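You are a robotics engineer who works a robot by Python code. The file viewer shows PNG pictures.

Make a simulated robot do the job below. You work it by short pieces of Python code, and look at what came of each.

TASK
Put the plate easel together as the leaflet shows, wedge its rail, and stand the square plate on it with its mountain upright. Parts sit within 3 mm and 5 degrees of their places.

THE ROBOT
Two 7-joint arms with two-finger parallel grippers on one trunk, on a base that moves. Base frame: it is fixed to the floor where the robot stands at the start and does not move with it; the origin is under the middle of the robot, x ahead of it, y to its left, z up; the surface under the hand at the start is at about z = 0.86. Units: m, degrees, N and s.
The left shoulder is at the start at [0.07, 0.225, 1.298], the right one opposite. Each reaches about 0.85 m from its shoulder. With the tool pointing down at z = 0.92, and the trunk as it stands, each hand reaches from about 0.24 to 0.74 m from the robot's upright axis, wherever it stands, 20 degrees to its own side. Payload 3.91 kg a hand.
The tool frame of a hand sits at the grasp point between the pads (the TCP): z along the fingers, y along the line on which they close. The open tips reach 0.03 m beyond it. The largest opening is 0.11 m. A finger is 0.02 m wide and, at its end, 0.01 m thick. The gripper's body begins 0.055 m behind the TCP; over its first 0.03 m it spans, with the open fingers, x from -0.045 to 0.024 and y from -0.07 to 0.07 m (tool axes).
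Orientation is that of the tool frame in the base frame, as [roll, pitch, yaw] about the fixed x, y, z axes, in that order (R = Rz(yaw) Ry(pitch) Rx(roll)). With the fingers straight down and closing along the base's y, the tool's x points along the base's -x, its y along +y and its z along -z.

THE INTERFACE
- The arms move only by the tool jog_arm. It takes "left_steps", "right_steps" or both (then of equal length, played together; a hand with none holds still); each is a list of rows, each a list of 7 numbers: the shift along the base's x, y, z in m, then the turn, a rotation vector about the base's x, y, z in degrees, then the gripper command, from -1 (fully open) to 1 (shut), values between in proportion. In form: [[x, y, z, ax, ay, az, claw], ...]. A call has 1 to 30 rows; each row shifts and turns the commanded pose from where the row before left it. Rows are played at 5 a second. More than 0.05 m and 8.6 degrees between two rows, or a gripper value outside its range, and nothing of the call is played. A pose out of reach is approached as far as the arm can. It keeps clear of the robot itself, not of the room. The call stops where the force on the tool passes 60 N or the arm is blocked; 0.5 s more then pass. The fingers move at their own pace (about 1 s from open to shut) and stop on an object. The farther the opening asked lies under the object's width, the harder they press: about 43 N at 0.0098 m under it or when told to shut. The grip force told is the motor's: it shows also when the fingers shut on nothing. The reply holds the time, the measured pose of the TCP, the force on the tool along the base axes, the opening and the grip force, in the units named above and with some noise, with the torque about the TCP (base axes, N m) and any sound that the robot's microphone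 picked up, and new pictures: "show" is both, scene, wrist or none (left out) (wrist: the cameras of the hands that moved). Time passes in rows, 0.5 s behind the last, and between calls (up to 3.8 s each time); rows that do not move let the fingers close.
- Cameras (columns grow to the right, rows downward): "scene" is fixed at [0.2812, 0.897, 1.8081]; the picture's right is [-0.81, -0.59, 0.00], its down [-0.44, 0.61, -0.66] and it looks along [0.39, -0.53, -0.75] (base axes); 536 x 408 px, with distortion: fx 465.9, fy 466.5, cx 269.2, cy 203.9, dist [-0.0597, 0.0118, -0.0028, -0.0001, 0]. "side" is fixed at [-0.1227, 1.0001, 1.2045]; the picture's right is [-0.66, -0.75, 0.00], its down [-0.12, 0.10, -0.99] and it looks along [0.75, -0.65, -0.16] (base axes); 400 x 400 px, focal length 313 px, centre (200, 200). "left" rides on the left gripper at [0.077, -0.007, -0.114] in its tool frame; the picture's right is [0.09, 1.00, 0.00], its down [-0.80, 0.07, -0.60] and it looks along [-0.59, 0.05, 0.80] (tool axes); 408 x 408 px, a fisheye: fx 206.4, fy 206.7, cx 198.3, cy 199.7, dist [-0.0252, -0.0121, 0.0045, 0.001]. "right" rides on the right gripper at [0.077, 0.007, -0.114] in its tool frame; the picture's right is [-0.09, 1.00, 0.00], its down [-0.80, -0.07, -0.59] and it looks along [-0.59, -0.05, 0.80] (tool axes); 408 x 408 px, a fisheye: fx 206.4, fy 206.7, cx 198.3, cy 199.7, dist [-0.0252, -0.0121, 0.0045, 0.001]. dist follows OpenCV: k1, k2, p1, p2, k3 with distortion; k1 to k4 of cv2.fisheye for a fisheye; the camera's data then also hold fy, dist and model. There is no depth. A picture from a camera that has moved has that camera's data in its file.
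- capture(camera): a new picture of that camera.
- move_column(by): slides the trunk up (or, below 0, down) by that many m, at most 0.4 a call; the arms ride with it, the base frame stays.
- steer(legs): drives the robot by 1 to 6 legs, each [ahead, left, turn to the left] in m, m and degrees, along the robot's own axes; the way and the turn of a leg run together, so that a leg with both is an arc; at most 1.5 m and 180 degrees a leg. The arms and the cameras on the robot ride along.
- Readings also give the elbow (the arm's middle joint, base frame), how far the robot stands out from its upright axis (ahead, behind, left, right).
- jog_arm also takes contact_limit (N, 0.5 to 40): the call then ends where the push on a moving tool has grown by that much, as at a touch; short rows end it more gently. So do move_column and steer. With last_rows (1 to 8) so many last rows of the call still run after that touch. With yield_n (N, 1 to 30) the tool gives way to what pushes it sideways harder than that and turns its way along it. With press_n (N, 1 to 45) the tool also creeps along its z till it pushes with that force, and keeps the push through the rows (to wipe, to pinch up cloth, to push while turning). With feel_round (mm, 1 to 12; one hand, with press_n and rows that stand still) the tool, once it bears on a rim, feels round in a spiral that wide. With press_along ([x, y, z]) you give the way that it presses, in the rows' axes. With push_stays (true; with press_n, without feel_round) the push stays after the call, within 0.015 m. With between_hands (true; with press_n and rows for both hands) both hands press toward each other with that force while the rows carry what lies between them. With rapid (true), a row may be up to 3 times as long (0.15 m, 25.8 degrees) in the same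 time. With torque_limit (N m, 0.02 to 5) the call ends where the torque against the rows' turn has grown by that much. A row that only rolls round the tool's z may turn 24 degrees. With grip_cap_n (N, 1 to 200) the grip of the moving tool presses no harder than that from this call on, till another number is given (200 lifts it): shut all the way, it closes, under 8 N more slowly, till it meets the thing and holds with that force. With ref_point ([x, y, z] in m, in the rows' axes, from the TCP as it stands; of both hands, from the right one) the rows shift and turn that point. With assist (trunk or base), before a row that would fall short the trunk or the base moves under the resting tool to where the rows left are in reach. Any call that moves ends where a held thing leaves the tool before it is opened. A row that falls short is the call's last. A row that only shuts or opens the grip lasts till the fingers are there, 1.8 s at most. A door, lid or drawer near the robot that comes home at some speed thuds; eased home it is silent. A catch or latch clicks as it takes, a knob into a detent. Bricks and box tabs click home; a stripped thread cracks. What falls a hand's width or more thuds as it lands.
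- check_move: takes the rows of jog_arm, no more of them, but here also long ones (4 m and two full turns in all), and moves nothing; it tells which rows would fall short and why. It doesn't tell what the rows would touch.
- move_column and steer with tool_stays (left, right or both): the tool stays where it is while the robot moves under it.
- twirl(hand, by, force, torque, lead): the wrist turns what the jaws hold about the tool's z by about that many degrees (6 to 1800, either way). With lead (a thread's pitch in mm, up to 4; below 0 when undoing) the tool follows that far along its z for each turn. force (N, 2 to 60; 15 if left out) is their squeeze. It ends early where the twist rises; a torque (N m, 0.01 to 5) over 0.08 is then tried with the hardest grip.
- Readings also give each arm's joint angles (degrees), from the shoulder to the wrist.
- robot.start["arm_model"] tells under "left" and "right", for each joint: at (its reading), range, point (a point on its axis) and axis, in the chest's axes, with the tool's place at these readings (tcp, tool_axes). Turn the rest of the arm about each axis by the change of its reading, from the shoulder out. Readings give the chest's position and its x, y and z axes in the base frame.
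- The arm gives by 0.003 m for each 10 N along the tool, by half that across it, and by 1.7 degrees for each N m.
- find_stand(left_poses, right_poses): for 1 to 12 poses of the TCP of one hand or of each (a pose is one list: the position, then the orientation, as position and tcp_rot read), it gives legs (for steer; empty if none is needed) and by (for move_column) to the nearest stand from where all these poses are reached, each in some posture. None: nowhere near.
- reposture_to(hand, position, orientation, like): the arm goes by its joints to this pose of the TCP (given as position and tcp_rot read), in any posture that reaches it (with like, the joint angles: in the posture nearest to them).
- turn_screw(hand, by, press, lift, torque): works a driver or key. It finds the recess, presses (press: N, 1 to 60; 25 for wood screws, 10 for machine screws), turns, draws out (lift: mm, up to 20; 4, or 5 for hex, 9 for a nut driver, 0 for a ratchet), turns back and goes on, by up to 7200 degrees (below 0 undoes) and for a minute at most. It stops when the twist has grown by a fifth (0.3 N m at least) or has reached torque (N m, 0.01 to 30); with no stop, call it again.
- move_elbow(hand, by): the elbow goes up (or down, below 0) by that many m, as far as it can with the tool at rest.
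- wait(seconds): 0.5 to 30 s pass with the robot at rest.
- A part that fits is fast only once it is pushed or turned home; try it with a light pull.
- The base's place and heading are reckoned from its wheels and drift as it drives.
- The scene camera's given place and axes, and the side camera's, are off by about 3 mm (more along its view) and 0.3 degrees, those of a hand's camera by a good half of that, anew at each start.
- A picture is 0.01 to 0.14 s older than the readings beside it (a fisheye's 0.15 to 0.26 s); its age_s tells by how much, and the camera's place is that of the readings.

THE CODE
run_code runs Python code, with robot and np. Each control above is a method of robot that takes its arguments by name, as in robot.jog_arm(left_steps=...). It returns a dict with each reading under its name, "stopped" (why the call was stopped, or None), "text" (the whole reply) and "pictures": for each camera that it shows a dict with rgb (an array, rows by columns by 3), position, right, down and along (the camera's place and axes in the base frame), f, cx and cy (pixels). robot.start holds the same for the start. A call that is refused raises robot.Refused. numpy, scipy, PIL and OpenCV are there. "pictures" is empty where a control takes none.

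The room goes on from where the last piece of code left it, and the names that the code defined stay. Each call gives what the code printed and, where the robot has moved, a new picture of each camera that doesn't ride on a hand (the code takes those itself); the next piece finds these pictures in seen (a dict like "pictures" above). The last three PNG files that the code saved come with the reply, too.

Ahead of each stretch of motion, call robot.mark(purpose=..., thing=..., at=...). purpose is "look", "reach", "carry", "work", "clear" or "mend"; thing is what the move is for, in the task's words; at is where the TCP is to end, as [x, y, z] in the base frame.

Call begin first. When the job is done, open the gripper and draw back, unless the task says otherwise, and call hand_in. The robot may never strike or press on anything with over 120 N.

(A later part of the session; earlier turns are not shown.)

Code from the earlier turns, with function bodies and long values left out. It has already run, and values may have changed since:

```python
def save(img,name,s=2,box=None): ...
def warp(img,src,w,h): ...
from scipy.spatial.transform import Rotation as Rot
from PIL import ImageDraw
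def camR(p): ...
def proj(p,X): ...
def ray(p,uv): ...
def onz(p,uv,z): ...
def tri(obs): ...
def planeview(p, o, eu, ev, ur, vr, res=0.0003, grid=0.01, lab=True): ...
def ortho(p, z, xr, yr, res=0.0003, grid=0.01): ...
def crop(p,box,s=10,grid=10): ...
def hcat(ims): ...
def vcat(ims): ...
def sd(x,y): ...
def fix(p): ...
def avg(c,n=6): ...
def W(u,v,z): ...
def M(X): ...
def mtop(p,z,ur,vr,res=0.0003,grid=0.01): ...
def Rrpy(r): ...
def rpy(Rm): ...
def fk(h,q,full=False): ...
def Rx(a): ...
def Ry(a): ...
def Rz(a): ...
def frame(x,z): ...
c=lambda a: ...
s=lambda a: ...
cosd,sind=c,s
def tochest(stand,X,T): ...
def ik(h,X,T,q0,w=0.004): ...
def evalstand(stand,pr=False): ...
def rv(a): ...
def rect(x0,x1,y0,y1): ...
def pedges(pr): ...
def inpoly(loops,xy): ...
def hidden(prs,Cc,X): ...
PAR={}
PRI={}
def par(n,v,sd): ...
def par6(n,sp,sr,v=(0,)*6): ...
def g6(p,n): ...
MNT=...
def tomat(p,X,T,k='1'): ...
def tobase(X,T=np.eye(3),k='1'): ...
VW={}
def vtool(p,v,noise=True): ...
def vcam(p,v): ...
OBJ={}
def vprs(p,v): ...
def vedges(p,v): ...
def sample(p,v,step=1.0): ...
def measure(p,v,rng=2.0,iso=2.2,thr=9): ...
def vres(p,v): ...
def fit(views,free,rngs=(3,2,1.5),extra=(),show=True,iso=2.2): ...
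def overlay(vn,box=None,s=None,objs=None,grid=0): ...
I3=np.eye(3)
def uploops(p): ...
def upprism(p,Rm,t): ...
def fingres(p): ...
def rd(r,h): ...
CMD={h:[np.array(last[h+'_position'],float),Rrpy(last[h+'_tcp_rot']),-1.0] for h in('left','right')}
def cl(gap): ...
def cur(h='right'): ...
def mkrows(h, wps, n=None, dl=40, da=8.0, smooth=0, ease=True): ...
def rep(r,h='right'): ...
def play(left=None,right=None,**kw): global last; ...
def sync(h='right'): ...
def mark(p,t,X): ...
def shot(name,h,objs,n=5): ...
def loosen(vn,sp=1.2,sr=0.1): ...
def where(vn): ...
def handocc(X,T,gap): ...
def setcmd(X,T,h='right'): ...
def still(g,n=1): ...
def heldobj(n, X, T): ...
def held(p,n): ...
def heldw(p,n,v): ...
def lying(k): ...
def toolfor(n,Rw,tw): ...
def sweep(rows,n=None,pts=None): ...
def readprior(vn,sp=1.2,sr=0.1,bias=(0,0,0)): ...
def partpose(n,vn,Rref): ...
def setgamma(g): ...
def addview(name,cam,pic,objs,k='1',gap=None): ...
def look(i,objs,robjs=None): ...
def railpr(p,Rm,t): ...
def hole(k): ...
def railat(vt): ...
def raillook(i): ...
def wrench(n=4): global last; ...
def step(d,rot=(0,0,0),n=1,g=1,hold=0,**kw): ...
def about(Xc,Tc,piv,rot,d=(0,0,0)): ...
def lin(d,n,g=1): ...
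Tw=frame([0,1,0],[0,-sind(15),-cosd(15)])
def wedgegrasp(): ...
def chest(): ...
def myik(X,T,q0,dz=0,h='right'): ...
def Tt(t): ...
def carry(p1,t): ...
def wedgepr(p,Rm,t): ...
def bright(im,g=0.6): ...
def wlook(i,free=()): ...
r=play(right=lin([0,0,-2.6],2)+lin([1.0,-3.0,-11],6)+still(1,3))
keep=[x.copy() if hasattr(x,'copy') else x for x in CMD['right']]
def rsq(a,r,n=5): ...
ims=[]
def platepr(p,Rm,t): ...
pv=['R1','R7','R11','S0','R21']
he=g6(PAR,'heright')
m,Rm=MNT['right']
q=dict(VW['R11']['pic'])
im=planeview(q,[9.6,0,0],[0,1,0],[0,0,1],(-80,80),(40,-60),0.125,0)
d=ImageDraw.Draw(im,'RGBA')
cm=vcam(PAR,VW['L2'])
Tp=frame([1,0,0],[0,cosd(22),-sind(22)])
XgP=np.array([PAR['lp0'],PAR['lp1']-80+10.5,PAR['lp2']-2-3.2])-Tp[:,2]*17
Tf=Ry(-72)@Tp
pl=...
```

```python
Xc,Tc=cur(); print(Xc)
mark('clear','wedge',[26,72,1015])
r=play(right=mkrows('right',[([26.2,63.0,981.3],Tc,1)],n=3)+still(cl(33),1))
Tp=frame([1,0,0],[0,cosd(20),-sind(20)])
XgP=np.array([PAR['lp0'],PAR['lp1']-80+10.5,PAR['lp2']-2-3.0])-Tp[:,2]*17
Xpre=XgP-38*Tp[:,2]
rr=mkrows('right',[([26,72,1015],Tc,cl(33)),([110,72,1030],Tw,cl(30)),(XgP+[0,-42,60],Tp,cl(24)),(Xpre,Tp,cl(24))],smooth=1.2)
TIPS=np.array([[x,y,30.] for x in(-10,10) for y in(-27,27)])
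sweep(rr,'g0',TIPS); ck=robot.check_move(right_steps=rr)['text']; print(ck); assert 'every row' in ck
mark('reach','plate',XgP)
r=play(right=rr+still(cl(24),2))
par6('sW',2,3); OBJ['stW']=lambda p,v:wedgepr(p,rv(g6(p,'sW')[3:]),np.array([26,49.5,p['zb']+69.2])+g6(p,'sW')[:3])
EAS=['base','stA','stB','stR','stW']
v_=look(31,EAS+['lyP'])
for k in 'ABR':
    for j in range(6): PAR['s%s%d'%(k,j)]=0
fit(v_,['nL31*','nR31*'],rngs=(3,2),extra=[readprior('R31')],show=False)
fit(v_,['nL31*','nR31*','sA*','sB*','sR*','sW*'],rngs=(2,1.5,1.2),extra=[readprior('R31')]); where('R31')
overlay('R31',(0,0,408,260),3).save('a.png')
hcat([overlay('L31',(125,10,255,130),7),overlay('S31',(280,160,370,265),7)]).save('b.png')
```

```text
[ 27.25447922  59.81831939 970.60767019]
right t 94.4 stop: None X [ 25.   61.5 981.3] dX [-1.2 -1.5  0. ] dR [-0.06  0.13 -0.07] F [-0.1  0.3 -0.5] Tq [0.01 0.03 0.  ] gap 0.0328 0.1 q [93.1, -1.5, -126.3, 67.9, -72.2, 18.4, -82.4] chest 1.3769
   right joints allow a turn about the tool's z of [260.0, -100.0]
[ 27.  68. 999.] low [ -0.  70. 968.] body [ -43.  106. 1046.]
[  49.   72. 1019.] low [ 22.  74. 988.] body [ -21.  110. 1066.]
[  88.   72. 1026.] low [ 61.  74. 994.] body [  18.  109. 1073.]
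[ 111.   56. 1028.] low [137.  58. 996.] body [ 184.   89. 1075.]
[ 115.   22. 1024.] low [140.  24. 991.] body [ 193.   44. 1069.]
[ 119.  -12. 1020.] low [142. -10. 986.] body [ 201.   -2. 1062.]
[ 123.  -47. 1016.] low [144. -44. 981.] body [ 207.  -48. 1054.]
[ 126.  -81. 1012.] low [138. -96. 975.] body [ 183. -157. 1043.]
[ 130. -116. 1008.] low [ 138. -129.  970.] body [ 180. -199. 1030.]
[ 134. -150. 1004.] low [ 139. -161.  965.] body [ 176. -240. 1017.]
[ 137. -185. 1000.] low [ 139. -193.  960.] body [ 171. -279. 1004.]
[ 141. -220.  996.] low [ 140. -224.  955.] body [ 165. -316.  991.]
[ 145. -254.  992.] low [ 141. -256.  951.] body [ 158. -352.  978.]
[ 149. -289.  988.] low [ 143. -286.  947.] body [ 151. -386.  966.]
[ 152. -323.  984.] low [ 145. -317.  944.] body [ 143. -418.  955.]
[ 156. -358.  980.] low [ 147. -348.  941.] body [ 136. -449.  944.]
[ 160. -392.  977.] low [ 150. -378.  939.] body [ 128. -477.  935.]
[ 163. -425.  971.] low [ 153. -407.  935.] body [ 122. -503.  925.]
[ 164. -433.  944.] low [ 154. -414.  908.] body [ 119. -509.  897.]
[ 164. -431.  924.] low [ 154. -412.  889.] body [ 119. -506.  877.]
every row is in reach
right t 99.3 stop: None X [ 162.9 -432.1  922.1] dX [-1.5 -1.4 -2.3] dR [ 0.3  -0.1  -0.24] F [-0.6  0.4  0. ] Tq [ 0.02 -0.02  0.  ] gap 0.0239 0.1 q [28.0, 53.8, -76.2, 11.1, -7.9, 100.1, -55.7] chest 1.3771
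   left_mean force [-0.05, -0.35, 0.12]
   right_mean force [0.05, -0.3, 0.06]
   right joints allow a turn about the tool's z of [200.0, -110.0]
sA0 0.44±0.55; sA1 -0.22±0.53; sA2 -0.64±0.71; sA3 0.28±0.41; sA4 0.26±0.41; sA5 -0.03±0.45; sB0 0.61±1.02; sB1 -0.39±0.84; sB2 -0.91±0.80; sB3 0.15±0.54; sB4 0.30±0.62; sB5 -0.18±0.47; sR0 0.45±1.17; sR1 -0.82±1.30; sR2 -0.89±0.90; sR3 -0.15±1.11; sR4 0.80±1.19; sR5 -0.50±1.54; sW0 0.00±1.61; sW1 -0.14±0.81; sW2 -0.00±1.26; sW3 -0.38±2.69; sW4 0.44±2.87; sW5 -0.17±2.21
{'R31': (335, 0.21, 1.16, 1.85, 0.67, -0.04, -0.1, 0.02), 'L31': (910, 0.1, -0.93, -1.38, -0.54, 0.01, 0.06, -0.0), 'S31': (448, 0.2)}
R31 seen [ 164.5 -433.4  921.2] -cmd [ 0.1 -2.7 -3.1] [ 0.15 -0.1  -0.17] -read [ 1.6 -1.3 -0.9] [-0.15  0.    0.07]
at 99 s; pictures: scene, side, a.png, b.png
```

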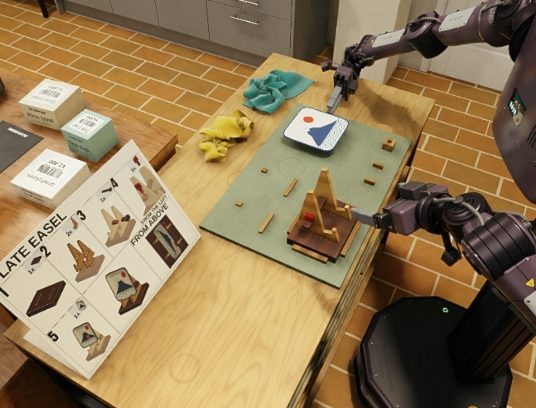

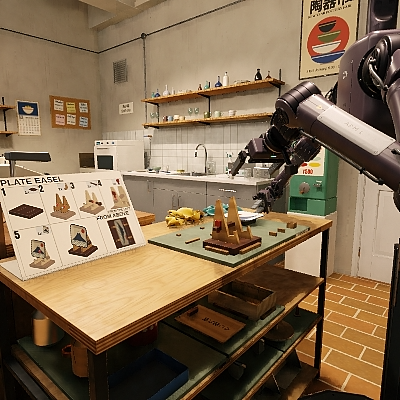

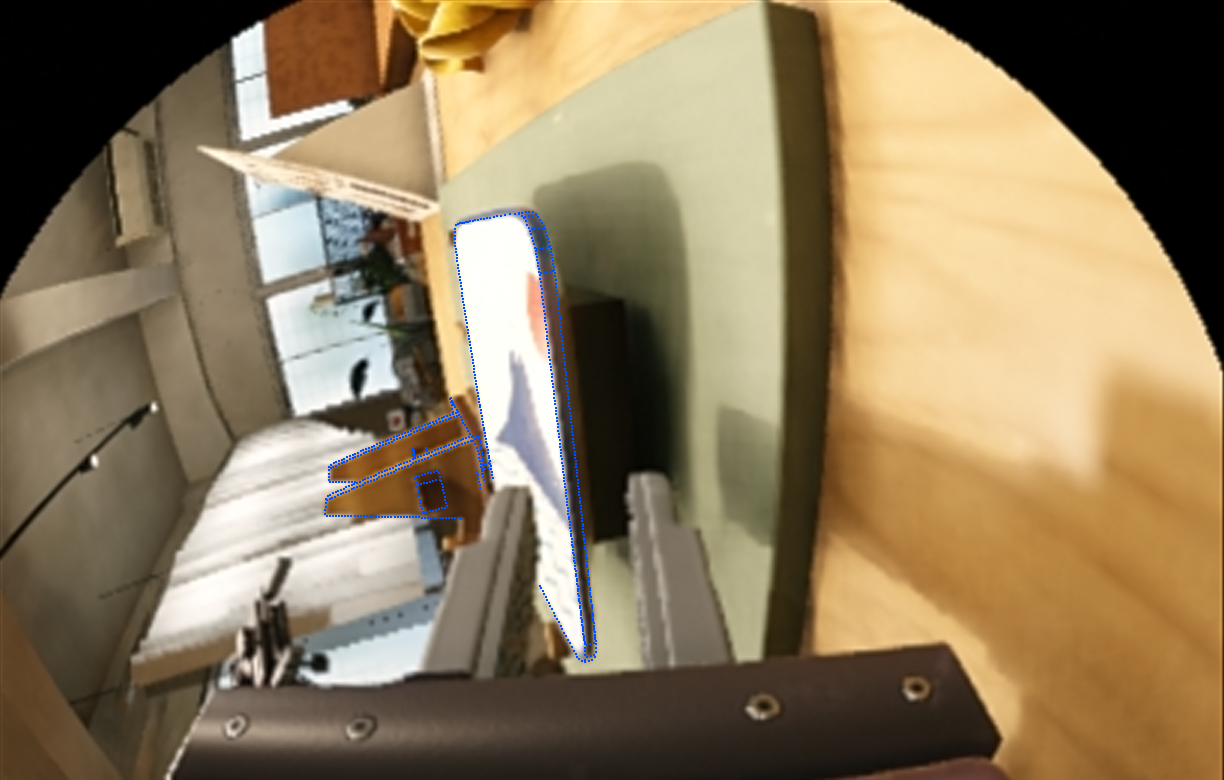

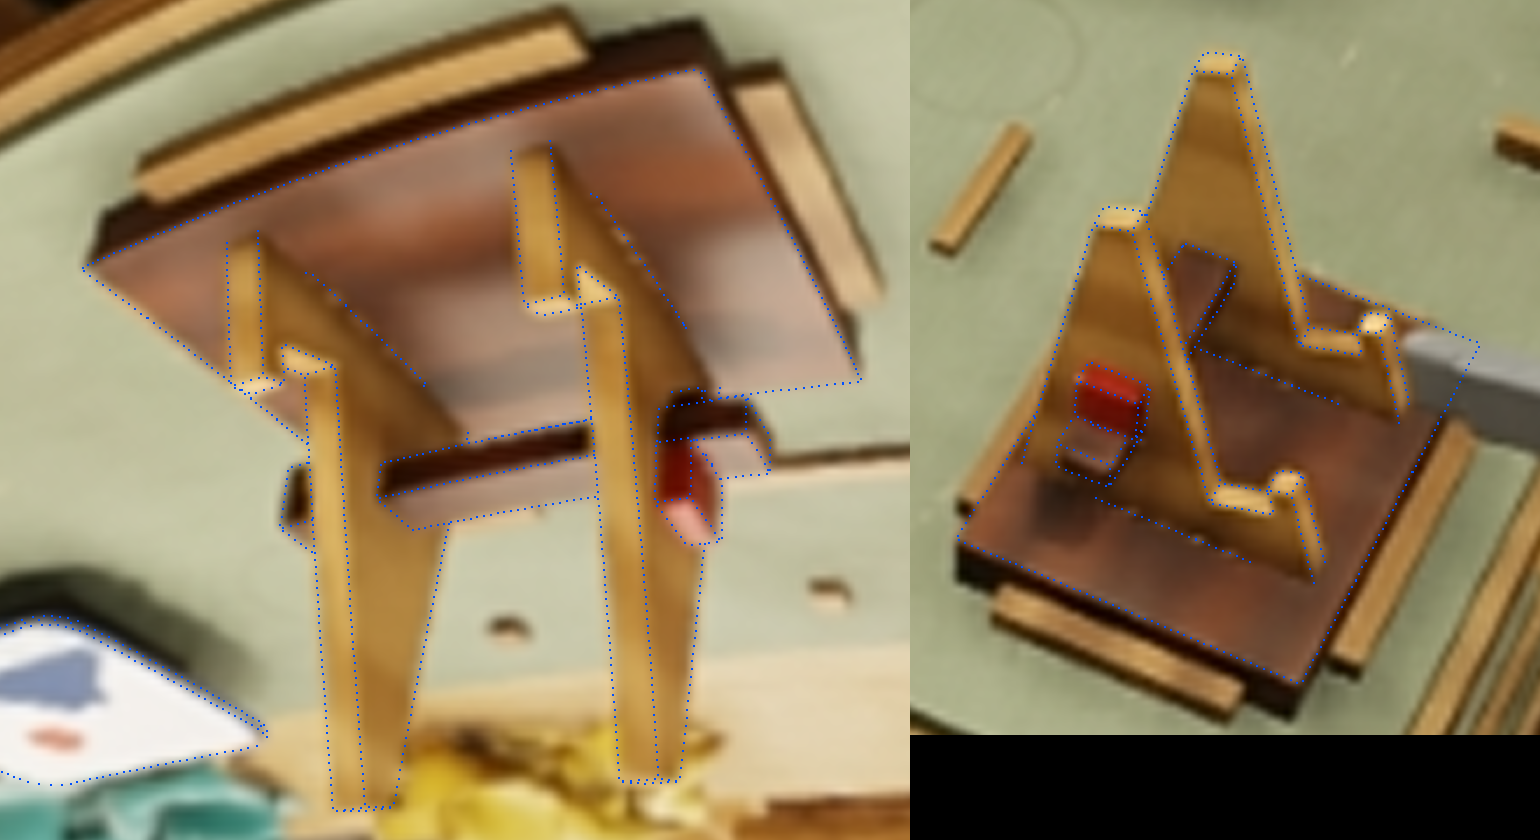

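```python
bright(crop(VW['R31']['pic'],(145,60,235,190),10,5),0.5).save('a.png')
cm=vcam(PAR,VW['R31']); print(cm['position'])
print('block foot',onz(cm,(209,100),875),onz(cm,(210,160),875))
print('mat corner',onz(cm,(254,1),875))
def onv(p,uv,v): d=ray(p,uv); return p['position']+d*(v-p['position'][1])/d[1]
print(onz(cm,(260,150),875),onv(cm,(276,150),onz(cm,(260,150),875)[1]))
```

```text
[ 240.51893288 -543.86970797  950.96392204]
block foot [ 209.57585701 -356.67622488  875.        ] [ 140.1406146  -347.38284046  875.        ]
mat corner [ 287.15874961 -440.14153843  875.        ]
[ 187.22893802 -440.49848008  875.        ] [ 184.83681029 -440.49848008  860.79485101]
at 99 s; pictures: a.png
```

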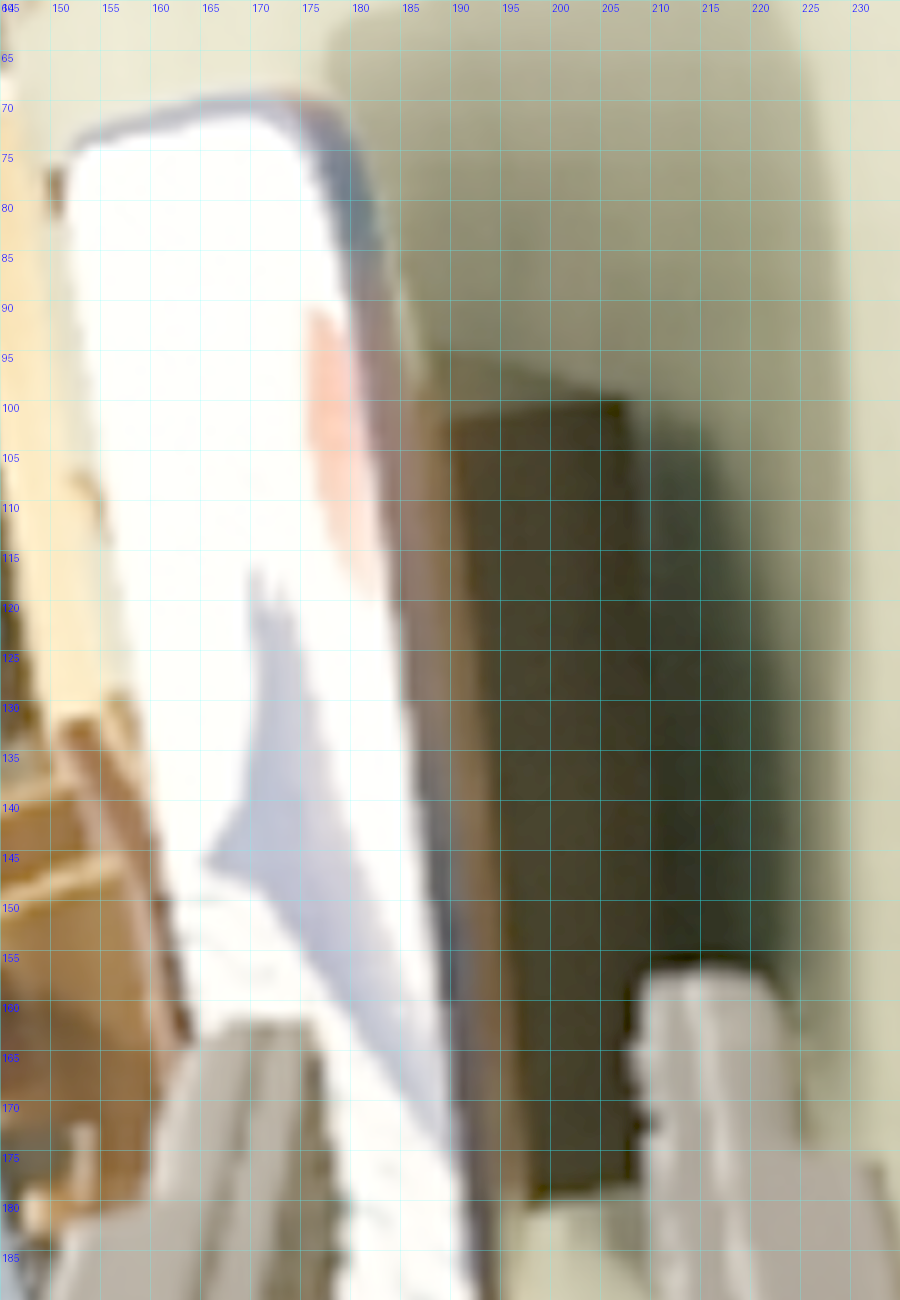

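```python
setcmd(*vtool(PAR,VW['R31'])); XgP=XgP+[0,0,-0.6]
mark('reach','plate',XgP)
r=play(right=mkrows('right',[(XgP,Tp,cl(20))],n=8,ease=False)+still(cl(20),2),contact_limit=4)
R32=shot('R32','right',EAS+['lyP'])
fit(['R32'],['nR32*'],rngs=(3,2,1.2),extra=[readprior('R32')]); X,T=where('R32'); print(XgP-X)
bright(hcat([overlay('R32',(140,60,240,230),6),crop(R32,(140,60,240,230),6,0)]),0.7).save('a.png')
```

```text
right t 102.1 stop: None X [ 161.9 -394.   914.9] dX [-2.5  1.   4.1] dR [-0.3   0.3  -0.14] F [ 0.2 -0.3  0.6] Tq [-0.01  0.01  0.  ] gap 0.0207 0.0 q [25.0, 61.3, -72.0, 30.9, -10.7, 87.5, -57.1] chest 1.3772
   left_mean force [0.15, 0.16, 0.17]
   right_mean force [-0.07, 0.17, -0.42]
   right joints allow a turn about the tool's z of [220.0, -130.0]

{'R32': (305, 0.23, 0.47, 1.47, -1.48, -0.05, -0.05, -0.03)}
R32 seen [ 163.6 -394.7  913.1] -cmd [-0.9  0.3  2.4] [-0.36  0.27 -0.1 ] -read [ 1.6 -0.7 -1.8] [-0.06 -0.03  0.04]
[ 0.85073917 -0.33519492 -2.38243158]
at 102 s; pictures: scene, side, a.png
```

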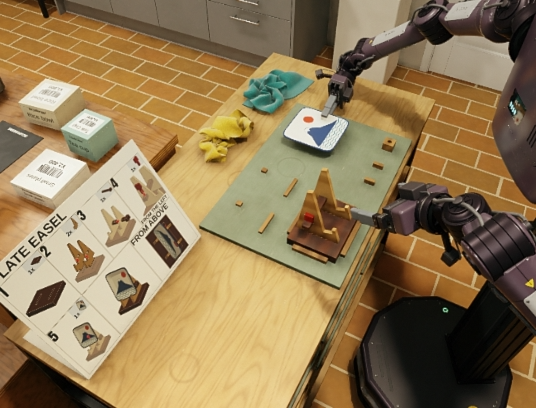

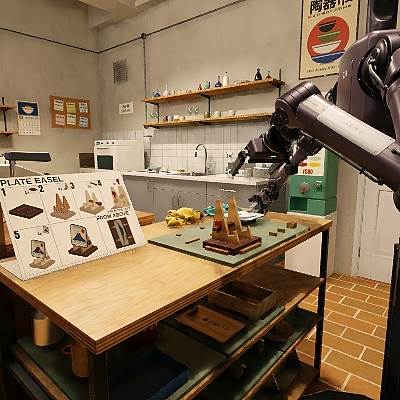

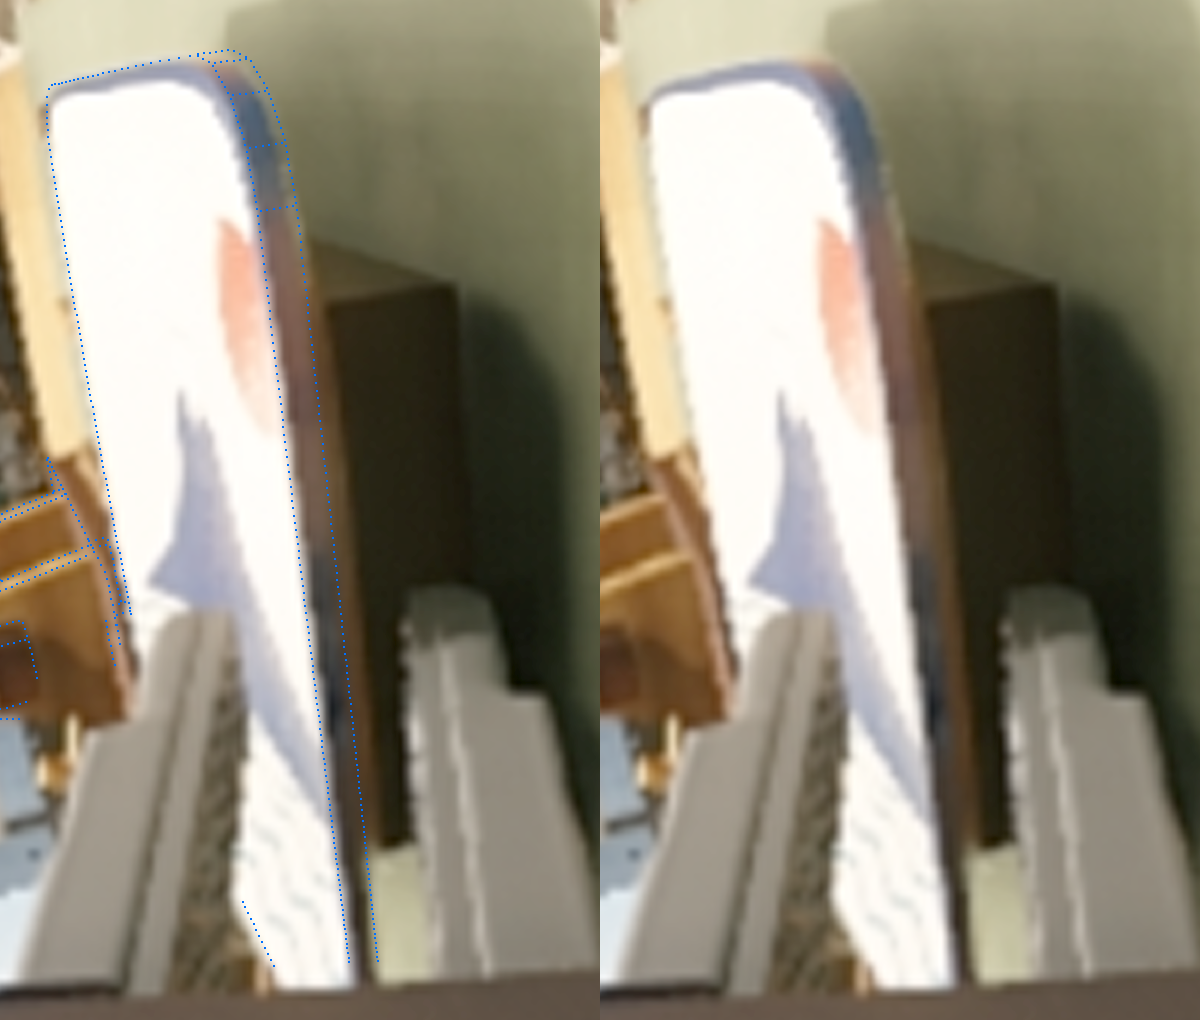

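```python
setcmd(*vtool(PAR,VW['R32']))
r=play(right=mkrows('right',[(XgP+[0,0.5,0.3],Tp,cl(14))],n=2)+still(cl(14),1)+still(1,3))
Xc,Tc=cur(); heldobj('gP',Tc.T@(np.array([PAR['lp0'],PAR['lp1'],PAR['lp2']])-Xc),Tc.T@Rz(PAR['lp3']))
OBJ['hP']=lambda p,v:platepr(p,*heldw(p,'gP',v))
R33=shot('R33','right',EAS+['hP'])
fit(['R33'],['gP*','nR33*'],rngs=(4,3,2,1.2),extra=[readprior('R33')]); partpose('gP','R33',I3)
bright(hcat([overlay('R33',(140,60,240,230),6),crop(R33,(140,60,240,230),6,0)]),0.7).save('a.png')
```

```text
right t 104.3 stop: None X [ 162.5 -393.2  909.8] dX [-1.9  1.4 -1.3] dR [-0.1   0.   -0.04] F [-0.2 -0.8 -1. ] Tq [-0.2  -0.04  0.02] gap 0.0042 43.5 q [25.2, 60.0, -72.2, 29.1, -10.1, 88.2, -57.1] chest 1.3772
   left_mean force [0.01, 0.0, 0.07]
   right_mean force [-0.1, -0.3, -0.12]
   right joints allow a turn about the tool's z of [220.0, -130.0]
gP0 -1.25±0.33; gP1 0.28±0.29; gP2 0.92±3.28; gP3 2.17±0.21; gP4 -0.21±0.21; gP5 0.15±0.13
{'R33': (296, 0.17, -0.27, 1.48, -0.54, -0.04, -0.04, -0.05)}
part at [ 163.11 -307.92  912.64] tilt [ 2.1   0.27 -0.12]
at 104 s; pictures: scene, side, a.png
```

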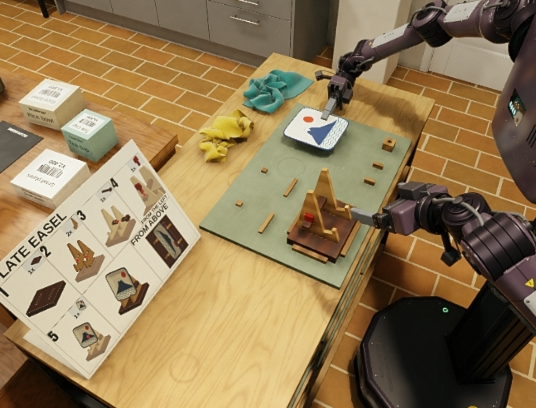

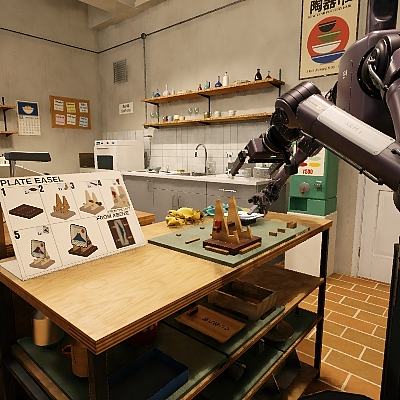

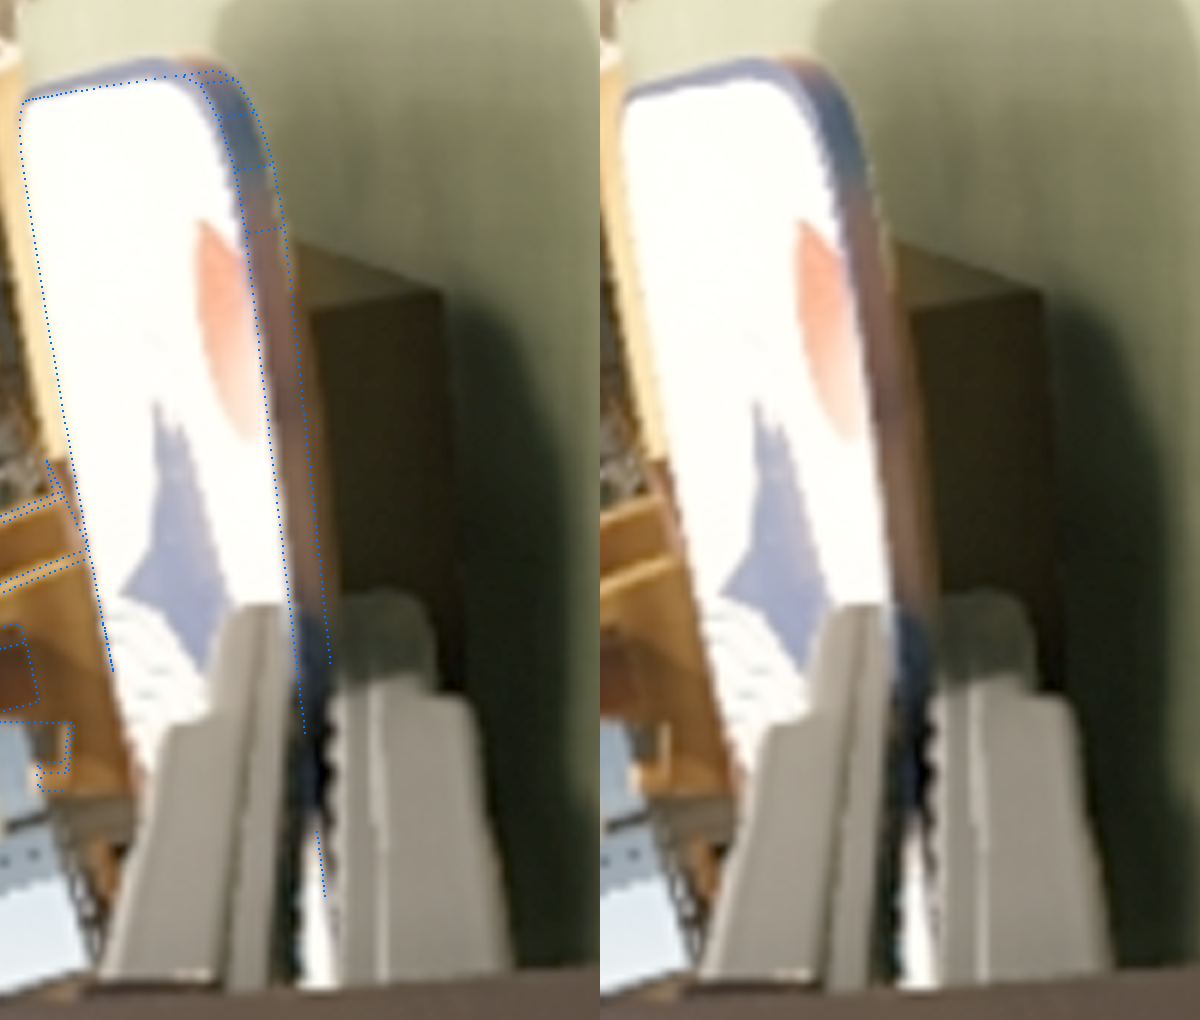

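```python
PAR['gP0']=0; PAR['gP2']=0
for i in(0,2): PRI['gP%d'%i]=(0,1.2)
setcmd(*vtool(PAR,VW['R33']))
RP=Ry(-72); eE=RP[:,0]; fF=RP[:,2]; Np=np.array([PAR['na']+0.4,-0.2,PAR['zb']+PAR['nh']]); print(Np,eE,fF)
def plateat(e,f,v=0): return toolfor('gP',RP,Np+(80+e)*eE+(15.3+f)*fF+[0,v,0])
Xc,Tc=cur()
rr=mkrows('right',[(Xc+[0,5,45],Tc,1),plateat(38,22,-150)+(1,),plateat(34,16,0)+(1,),plateat(18,5,0)+(1,)],smooth=1.5,dl=30,da=6.5)
sweep(rr,'gP',pedges(platepr(PAR,I3,np.zeros(3))[0])[0]); ck=robot.check_move(right_steps=rr)['text']; print(ck); assert 'every row' in ck
mark('carry','plate',plateat(0,0)[0])
r=play(right=rr+still(1,3))
v_=look(34,EAS+['hP'])
overlay('R34',(0,0,408,260),3).save('a.png'); hcat([overlay('L34',s=5),overlay('S34',s=6)]).save('b.png')
```

```text
[-1.17918322e+01 -2.00000000e-01  9.20777937e+02] [0.30901699 0.         0.95105652] [-0.95105652 -0.          0.30901699]
[ 164. -392.  925.] low [ 225. -385.  920.] body [ 188. -468.  878.]
[ 162. -387.  950.] low [  94. -379.  944.] body [ 118. -463.  902.]
[ 151. -377.  963.] low [  75. -359.  951.] body [ 110. -452.  912.]
[ 135. -363.  970.] low [  60. -339.  951.] body [ 101. -439.  916.]
[ 120. -350.  978.] low [  47. -326.  950.] body [  91. -426.  920.]
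[ 105. -337.  986.] low [  35. -312.  950.] body [  82. -413.  925.]
[  90. -323.  994.] low [  25. -299.  950.] body [  74. -399.  931.]
[  74. -310. 1001.] low [  14. -285.  951.] body [  65. -386.  938.]
[  59. -297. 1009.] low [   5. -272.  953.] body [  57. -373.  945.]
[  44. -283. 1017.] low [  -4. -259.  955.] body [  48. -360.  953.]
[  28. -270. 1025.] low [ -12. -246.  958.] body [  40. -347.  962.]
[  13. -257. 1032.] low [ -20. -232.  961.] body [  31. -334.  972.]
[  -2. -243. 1040.] low [ -27. -219.  966.] body [  23. -320.  982.]
[ -10. -223. 1044.] low [ -30. -199.  968.] body [  18. -301.  988.]
[ -10. -195. 1044.] low [-30. -49. 968.] body [  18. -273.  987.]
[  -9. -166. 1042.] low [-29. -21. 967.] body [  19. -244.  986.]
[  -9. -138. 1041.] low [-28.   8. 966.] body [  20. -215.  985.]
[  -8. -109. 1040.] low [-27.  37. 964.] body [  21. -186.  984.]
[  -5.  -89. 1031.] low [-24.  57. 956.] body [  24. -166.  975.]
[-1.000e+00 -8.500e+01  1.021e+03] low [-21.  61. 945.] body [  27. -162.  964.]
every row is in reach
right t 109.8 stop: None X [  -3.6  -82.1 1022.3] dX [-2.1  3.   1.5] dR [-0.12 -0.09  0.64] F [ 0.3 -0.2 -3.5] Tq [-0.24  0.02  0.02] gap 0.0042 42.9 q [-23.9, 64.1, -34.9, 116.0, 20.8, 18.0, -125.9] chest 1.3767
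   left_mean force [0.03, 0.07, 0.14]
   right_mean force [0.05, -0.03, -2.97]
   right joints allow a turn about the tool's z of [330.0, -50.0]
at 110 s; pictures: scene, side, a.png, b.png
```

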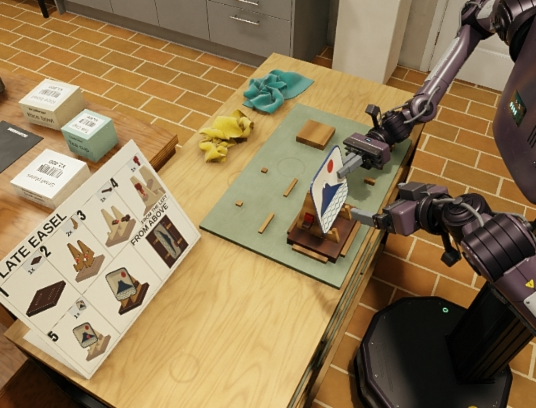

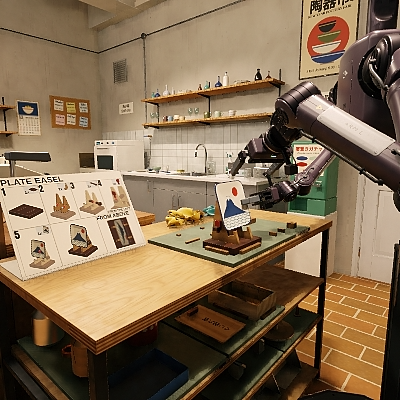

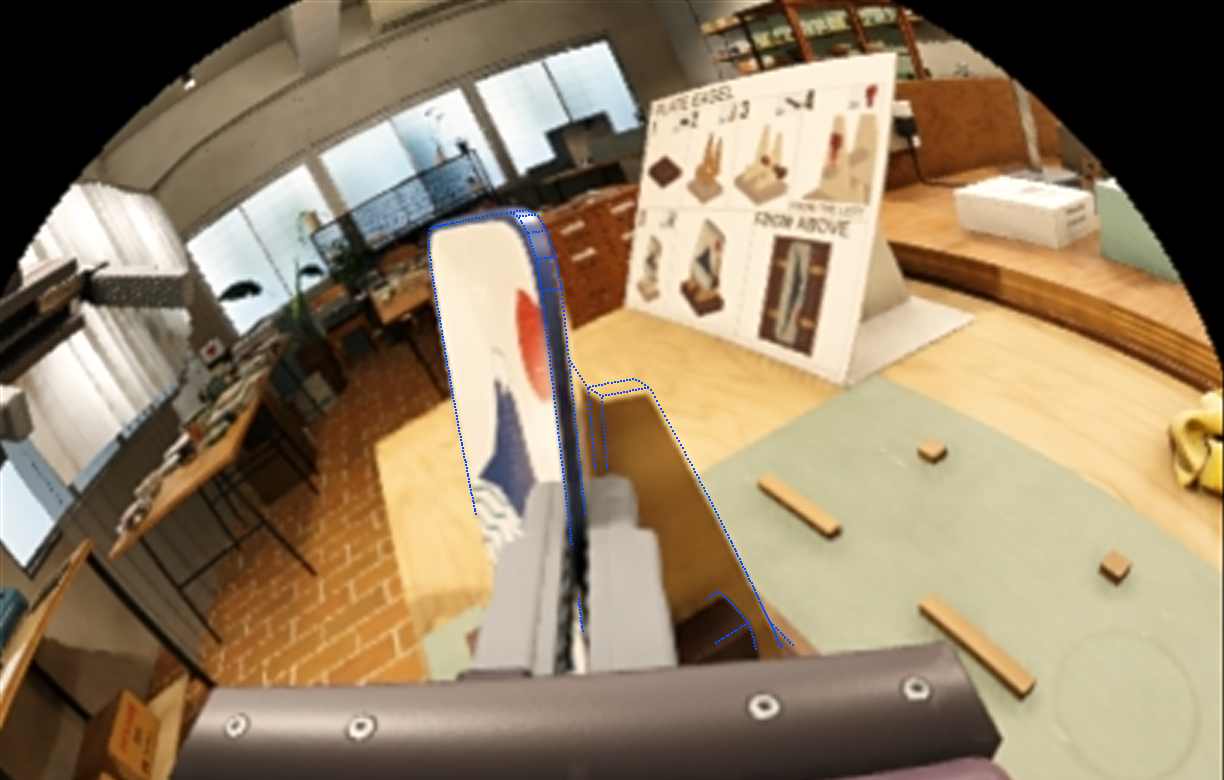

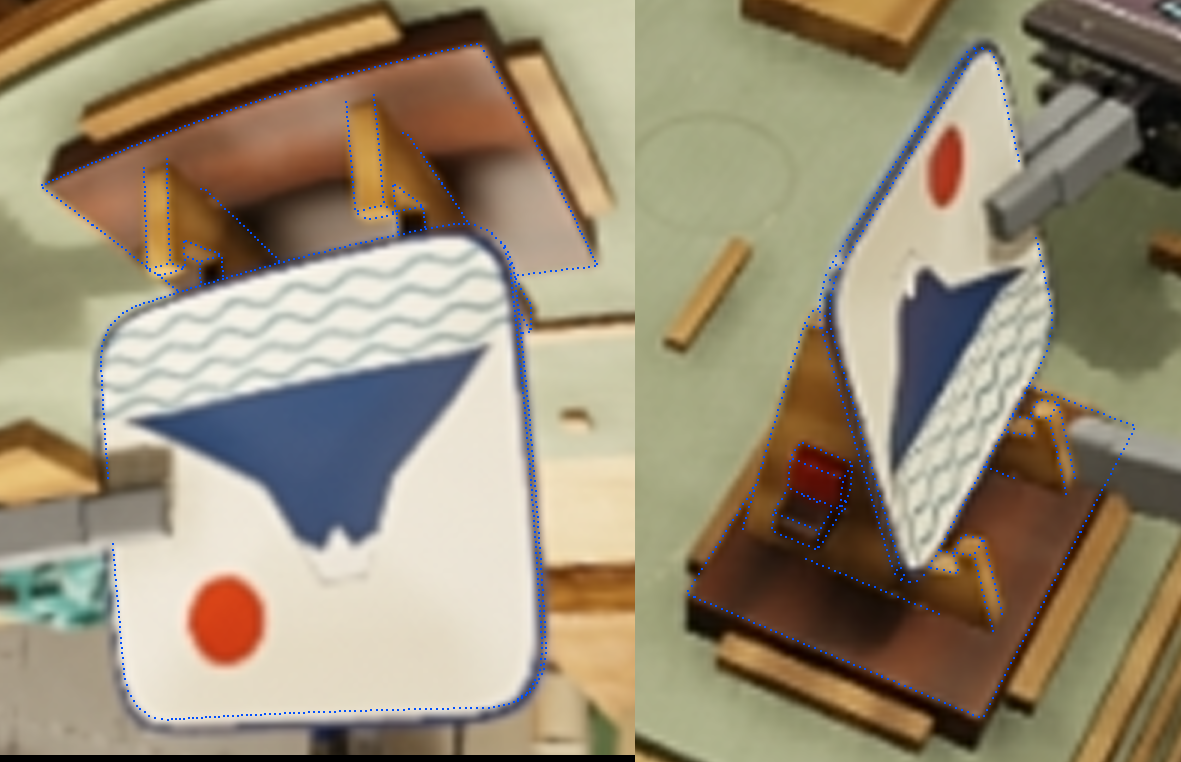

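```python
def platepr(p,Rm,t): return [([rsq(p['pa'],p['pr'])],-0.01,0,Rm,t)]
PAR['pr']=19; PRI['pa']=(78,1)
loosen('R34',2,0.1)
fit(v_,['nL34*','nR34*'],rngs=(3,2),extra=[readprior('R34',2)],show=False)
fit(v_+['R1','R7','R11','S0'],['nL34*','nR34*','gP*','pa','pr','lp*'],rngs=(2,1.5,1.2),extra=[readprior('R34',2)]); where('R34')
def platerep(Rw,tw): d=tw-Np; print('plate e,f,v offsets',round(d@eE-80,2),round(d@fF-15.3,2),round(tw[1],2),'rot about e,v,f',(RP.T@Rot.from_matrix(Rw@RP.T).as_rotvec(degrees=True)).round(2))
platerep(*partpose('gP','R34',RP))
overlay('R34',(120,50,280,230),5).save('a.png'); hcat([overlay('L34',s=5),overlay('S34',s=6)]).save('b.png')
```

```text
pa 77.35±0.07; pr 24.57±0.43; lp0 164.01±0.10; lp1 -308.94±0.11; lp2 910.40±0.09; lp3 -0.60±0.12; gP0 -0.50±0.24; gP1 0.48±0.09; gP2 0.39±0.69; gP3 2.19±0.06; gP4 -0.23±0.14; gP5 -0.30±0.09
{'R34': (422, 0.21, 0.06, -1.78, 2.32, 0.06, -0.01, 0.02), 'L34': (856, 0.11, 0.15, -0.6, -1.13, 0.02, 0.02, 0.04), 'S34': (469, 0.11), 'R1': (1347, 0.2), 'R7': (469, 0.19), 'R11': (890, 0.2), 'S0': (881, 0.1)}
R34 seen [  -2.   -85.5 1022.5] -cmd [-0.6 -0.4  1.7] [-0.14 -0.01  0.55] -read [ 1.6 -3.4  0.2] [-0.03  0.08 -0.09]
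part at [-2.16000e+00 -3.50000e-01  1.02094e+03] tilt [-0.31 -0.43  0.63]
plate e,f,v offsets 18.24 6.49 -0.35 rot about e,v,f [ 0.5  -0.43  0.49]
at 110 s; pictures: a.png, b.png
```

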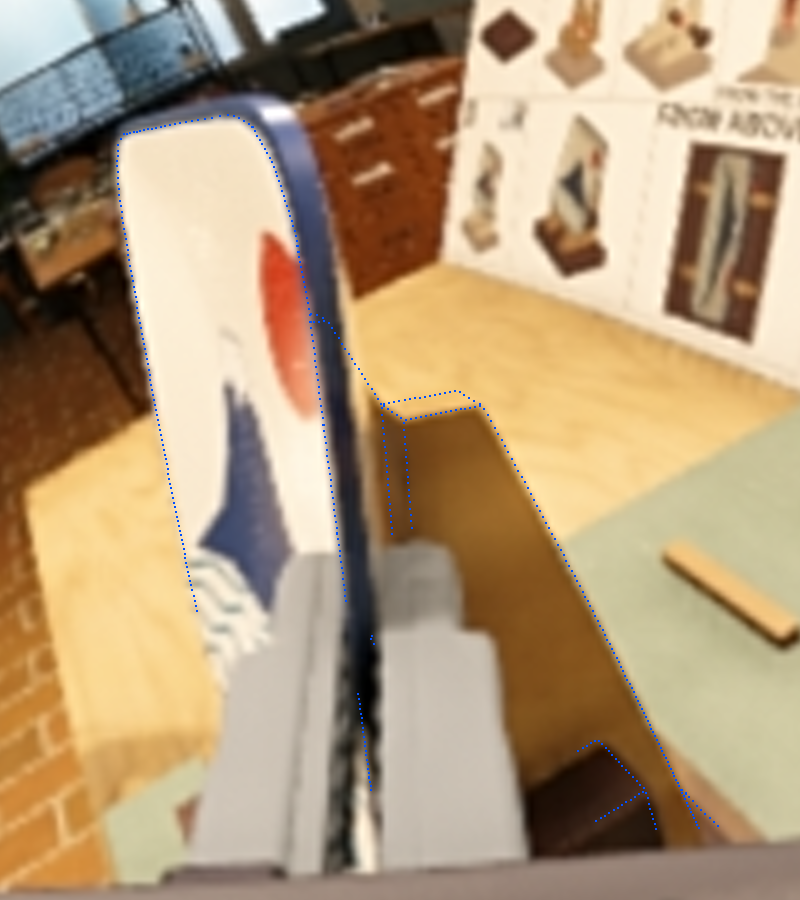

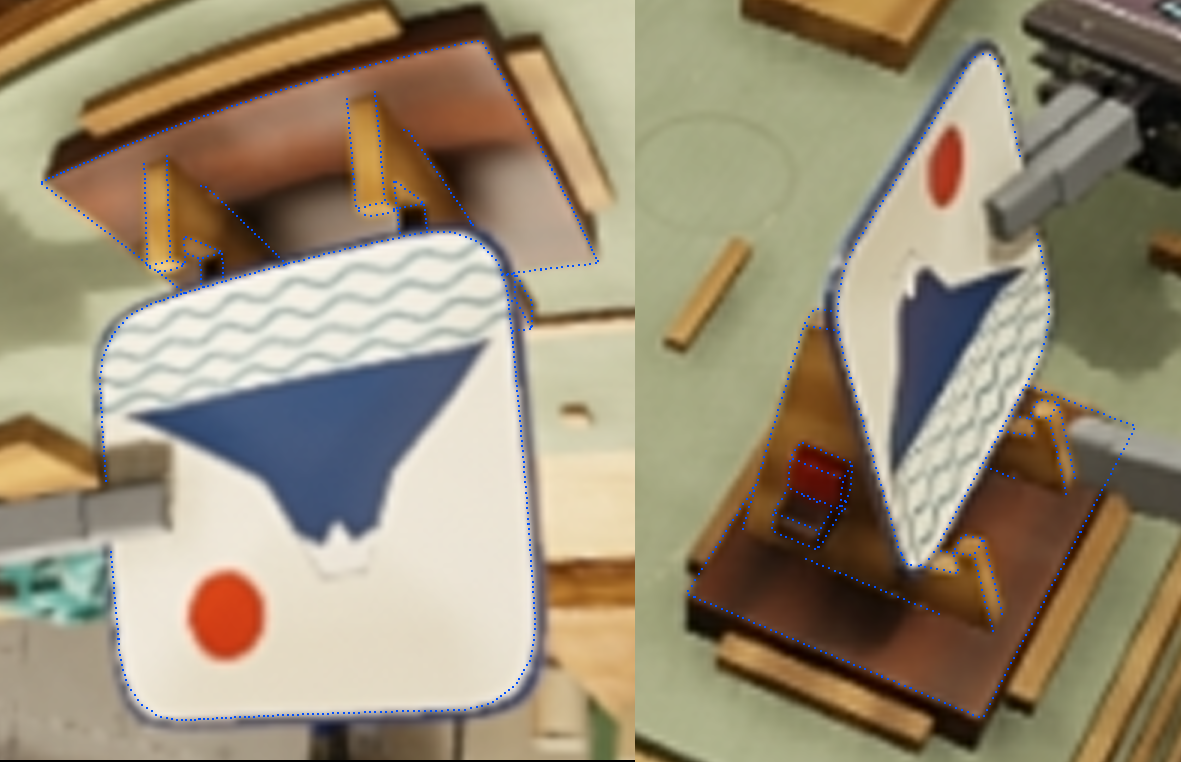

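```python
setcmd(*vtool(PAR,VW['R34']))
mark('carry','plate onto the easel',plateat(0,0)[0])
rr=mkrows('right',[plateat(11,3)+(1,),plateat(2.5,2)+(1,)],n=5,ease=False)+lin(-5*fF,6)
r=play(right=rr,contact_limit=2.5)
last=robot.wait(seconds=0.6); rep(last)
def plook(i):
    v_=look(i,EAS+['hP']); a,b='nL%d*'%i,'nR%d*'%i; rp=[readprior(v_[0],2.0)]; loosen(v_[0],2,0.1)
    fit(v_,[a,b],rngs=(3,2),extra=rp,show=False)
    fit(v_,[a,b,'gP*'],rngs=(2,1.5,1.2),extra=rp); where(v_[0]); platerep(*partpose('gP',v_[0],RP))
    overlay(v_[0],(120,50,280,230),5).save('a.png'); hcat([overlay(v_[1],s=5),overlay(v_[2],s=6)]).save('b.png'); return v_
v_=plook(35)
```

```text
right t 113.5 stop: stopped in row 11 (right hand): the force on the tool changed by as much as was asked; the commanded pose now lies on the row's line, as far along as the tool got X [-5.000e-01 -8.380e+01  1.004e+03] dX [-1.7  1.6 -0.1] dR [-0.01 -0.   -0.12] F [-1.2 -0.4 -3. ] Tq [-0.17  0.04  0.13] gap 0.0042 42.5 q [-22.8, 61.2, -36.0, 112.3, 20.4, 20.0, -126.5] chest 1.3767
   right joints allow a turn about the tool's z of [330.0, -50.0]
   stopped in row 11 (right hand) the force on the tool changed by as much as was asked; the commanded pose now lies on the row's line, as far along as the tool got
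right t 114.1 stop: None X [-8.0000e-01 -8.4300e+01  1.0035e+03] dX [-0.3 -0.5 -0.5] dR [-0.  -0.1 -0.1] F [-1.1 -0.1 -2.1] Tq [-0.16  0.06  0.17] gap 0.0042 43.2 q [-22.7, 61.1, -36.1, 112.4, 20.3, 19.8, -126.6] chest 1.3767
   left_mean force [-0.23, 0.12, -0.09]
   right_mean force [-0.88, -0.27, -2.87]
gP0 -0.53±0.22; gP1 0.66±0.12; gP2 -0.61±0.66; gP3 2.22±0.06; gP4 -0.33±0.14; gP5 -0.30±0.10
{'R35': (410, 0.21, -0.81, 0.81, 1.45, 0.03, 0.03, -0.09), 'L35': (776, 0.1, -0.81, 0.11, 0.42, -0.03, 0.06, 0.02), 'S35': (425, 0.2)}
R35 seen [ 4.0000e-01 -8.5700e+01  1.0054e+03] -cmd [ 0.9 -1.9  1.4] [-0.03 -0.11 -0.04] -read [ 1.2 -1.4  1.9] [-0.03 -0.01  0.06]
part at [   1.16   -1.55 1004.21] tilt [-0.12 -0.07 -0.1 ]
plate e,f,v offsets 3.35 -1.84 -1.55 rot about e,v,f [-0.14 -0.07  0.08]
at 114 s; pictures: scene, side, a.png, b.png
```

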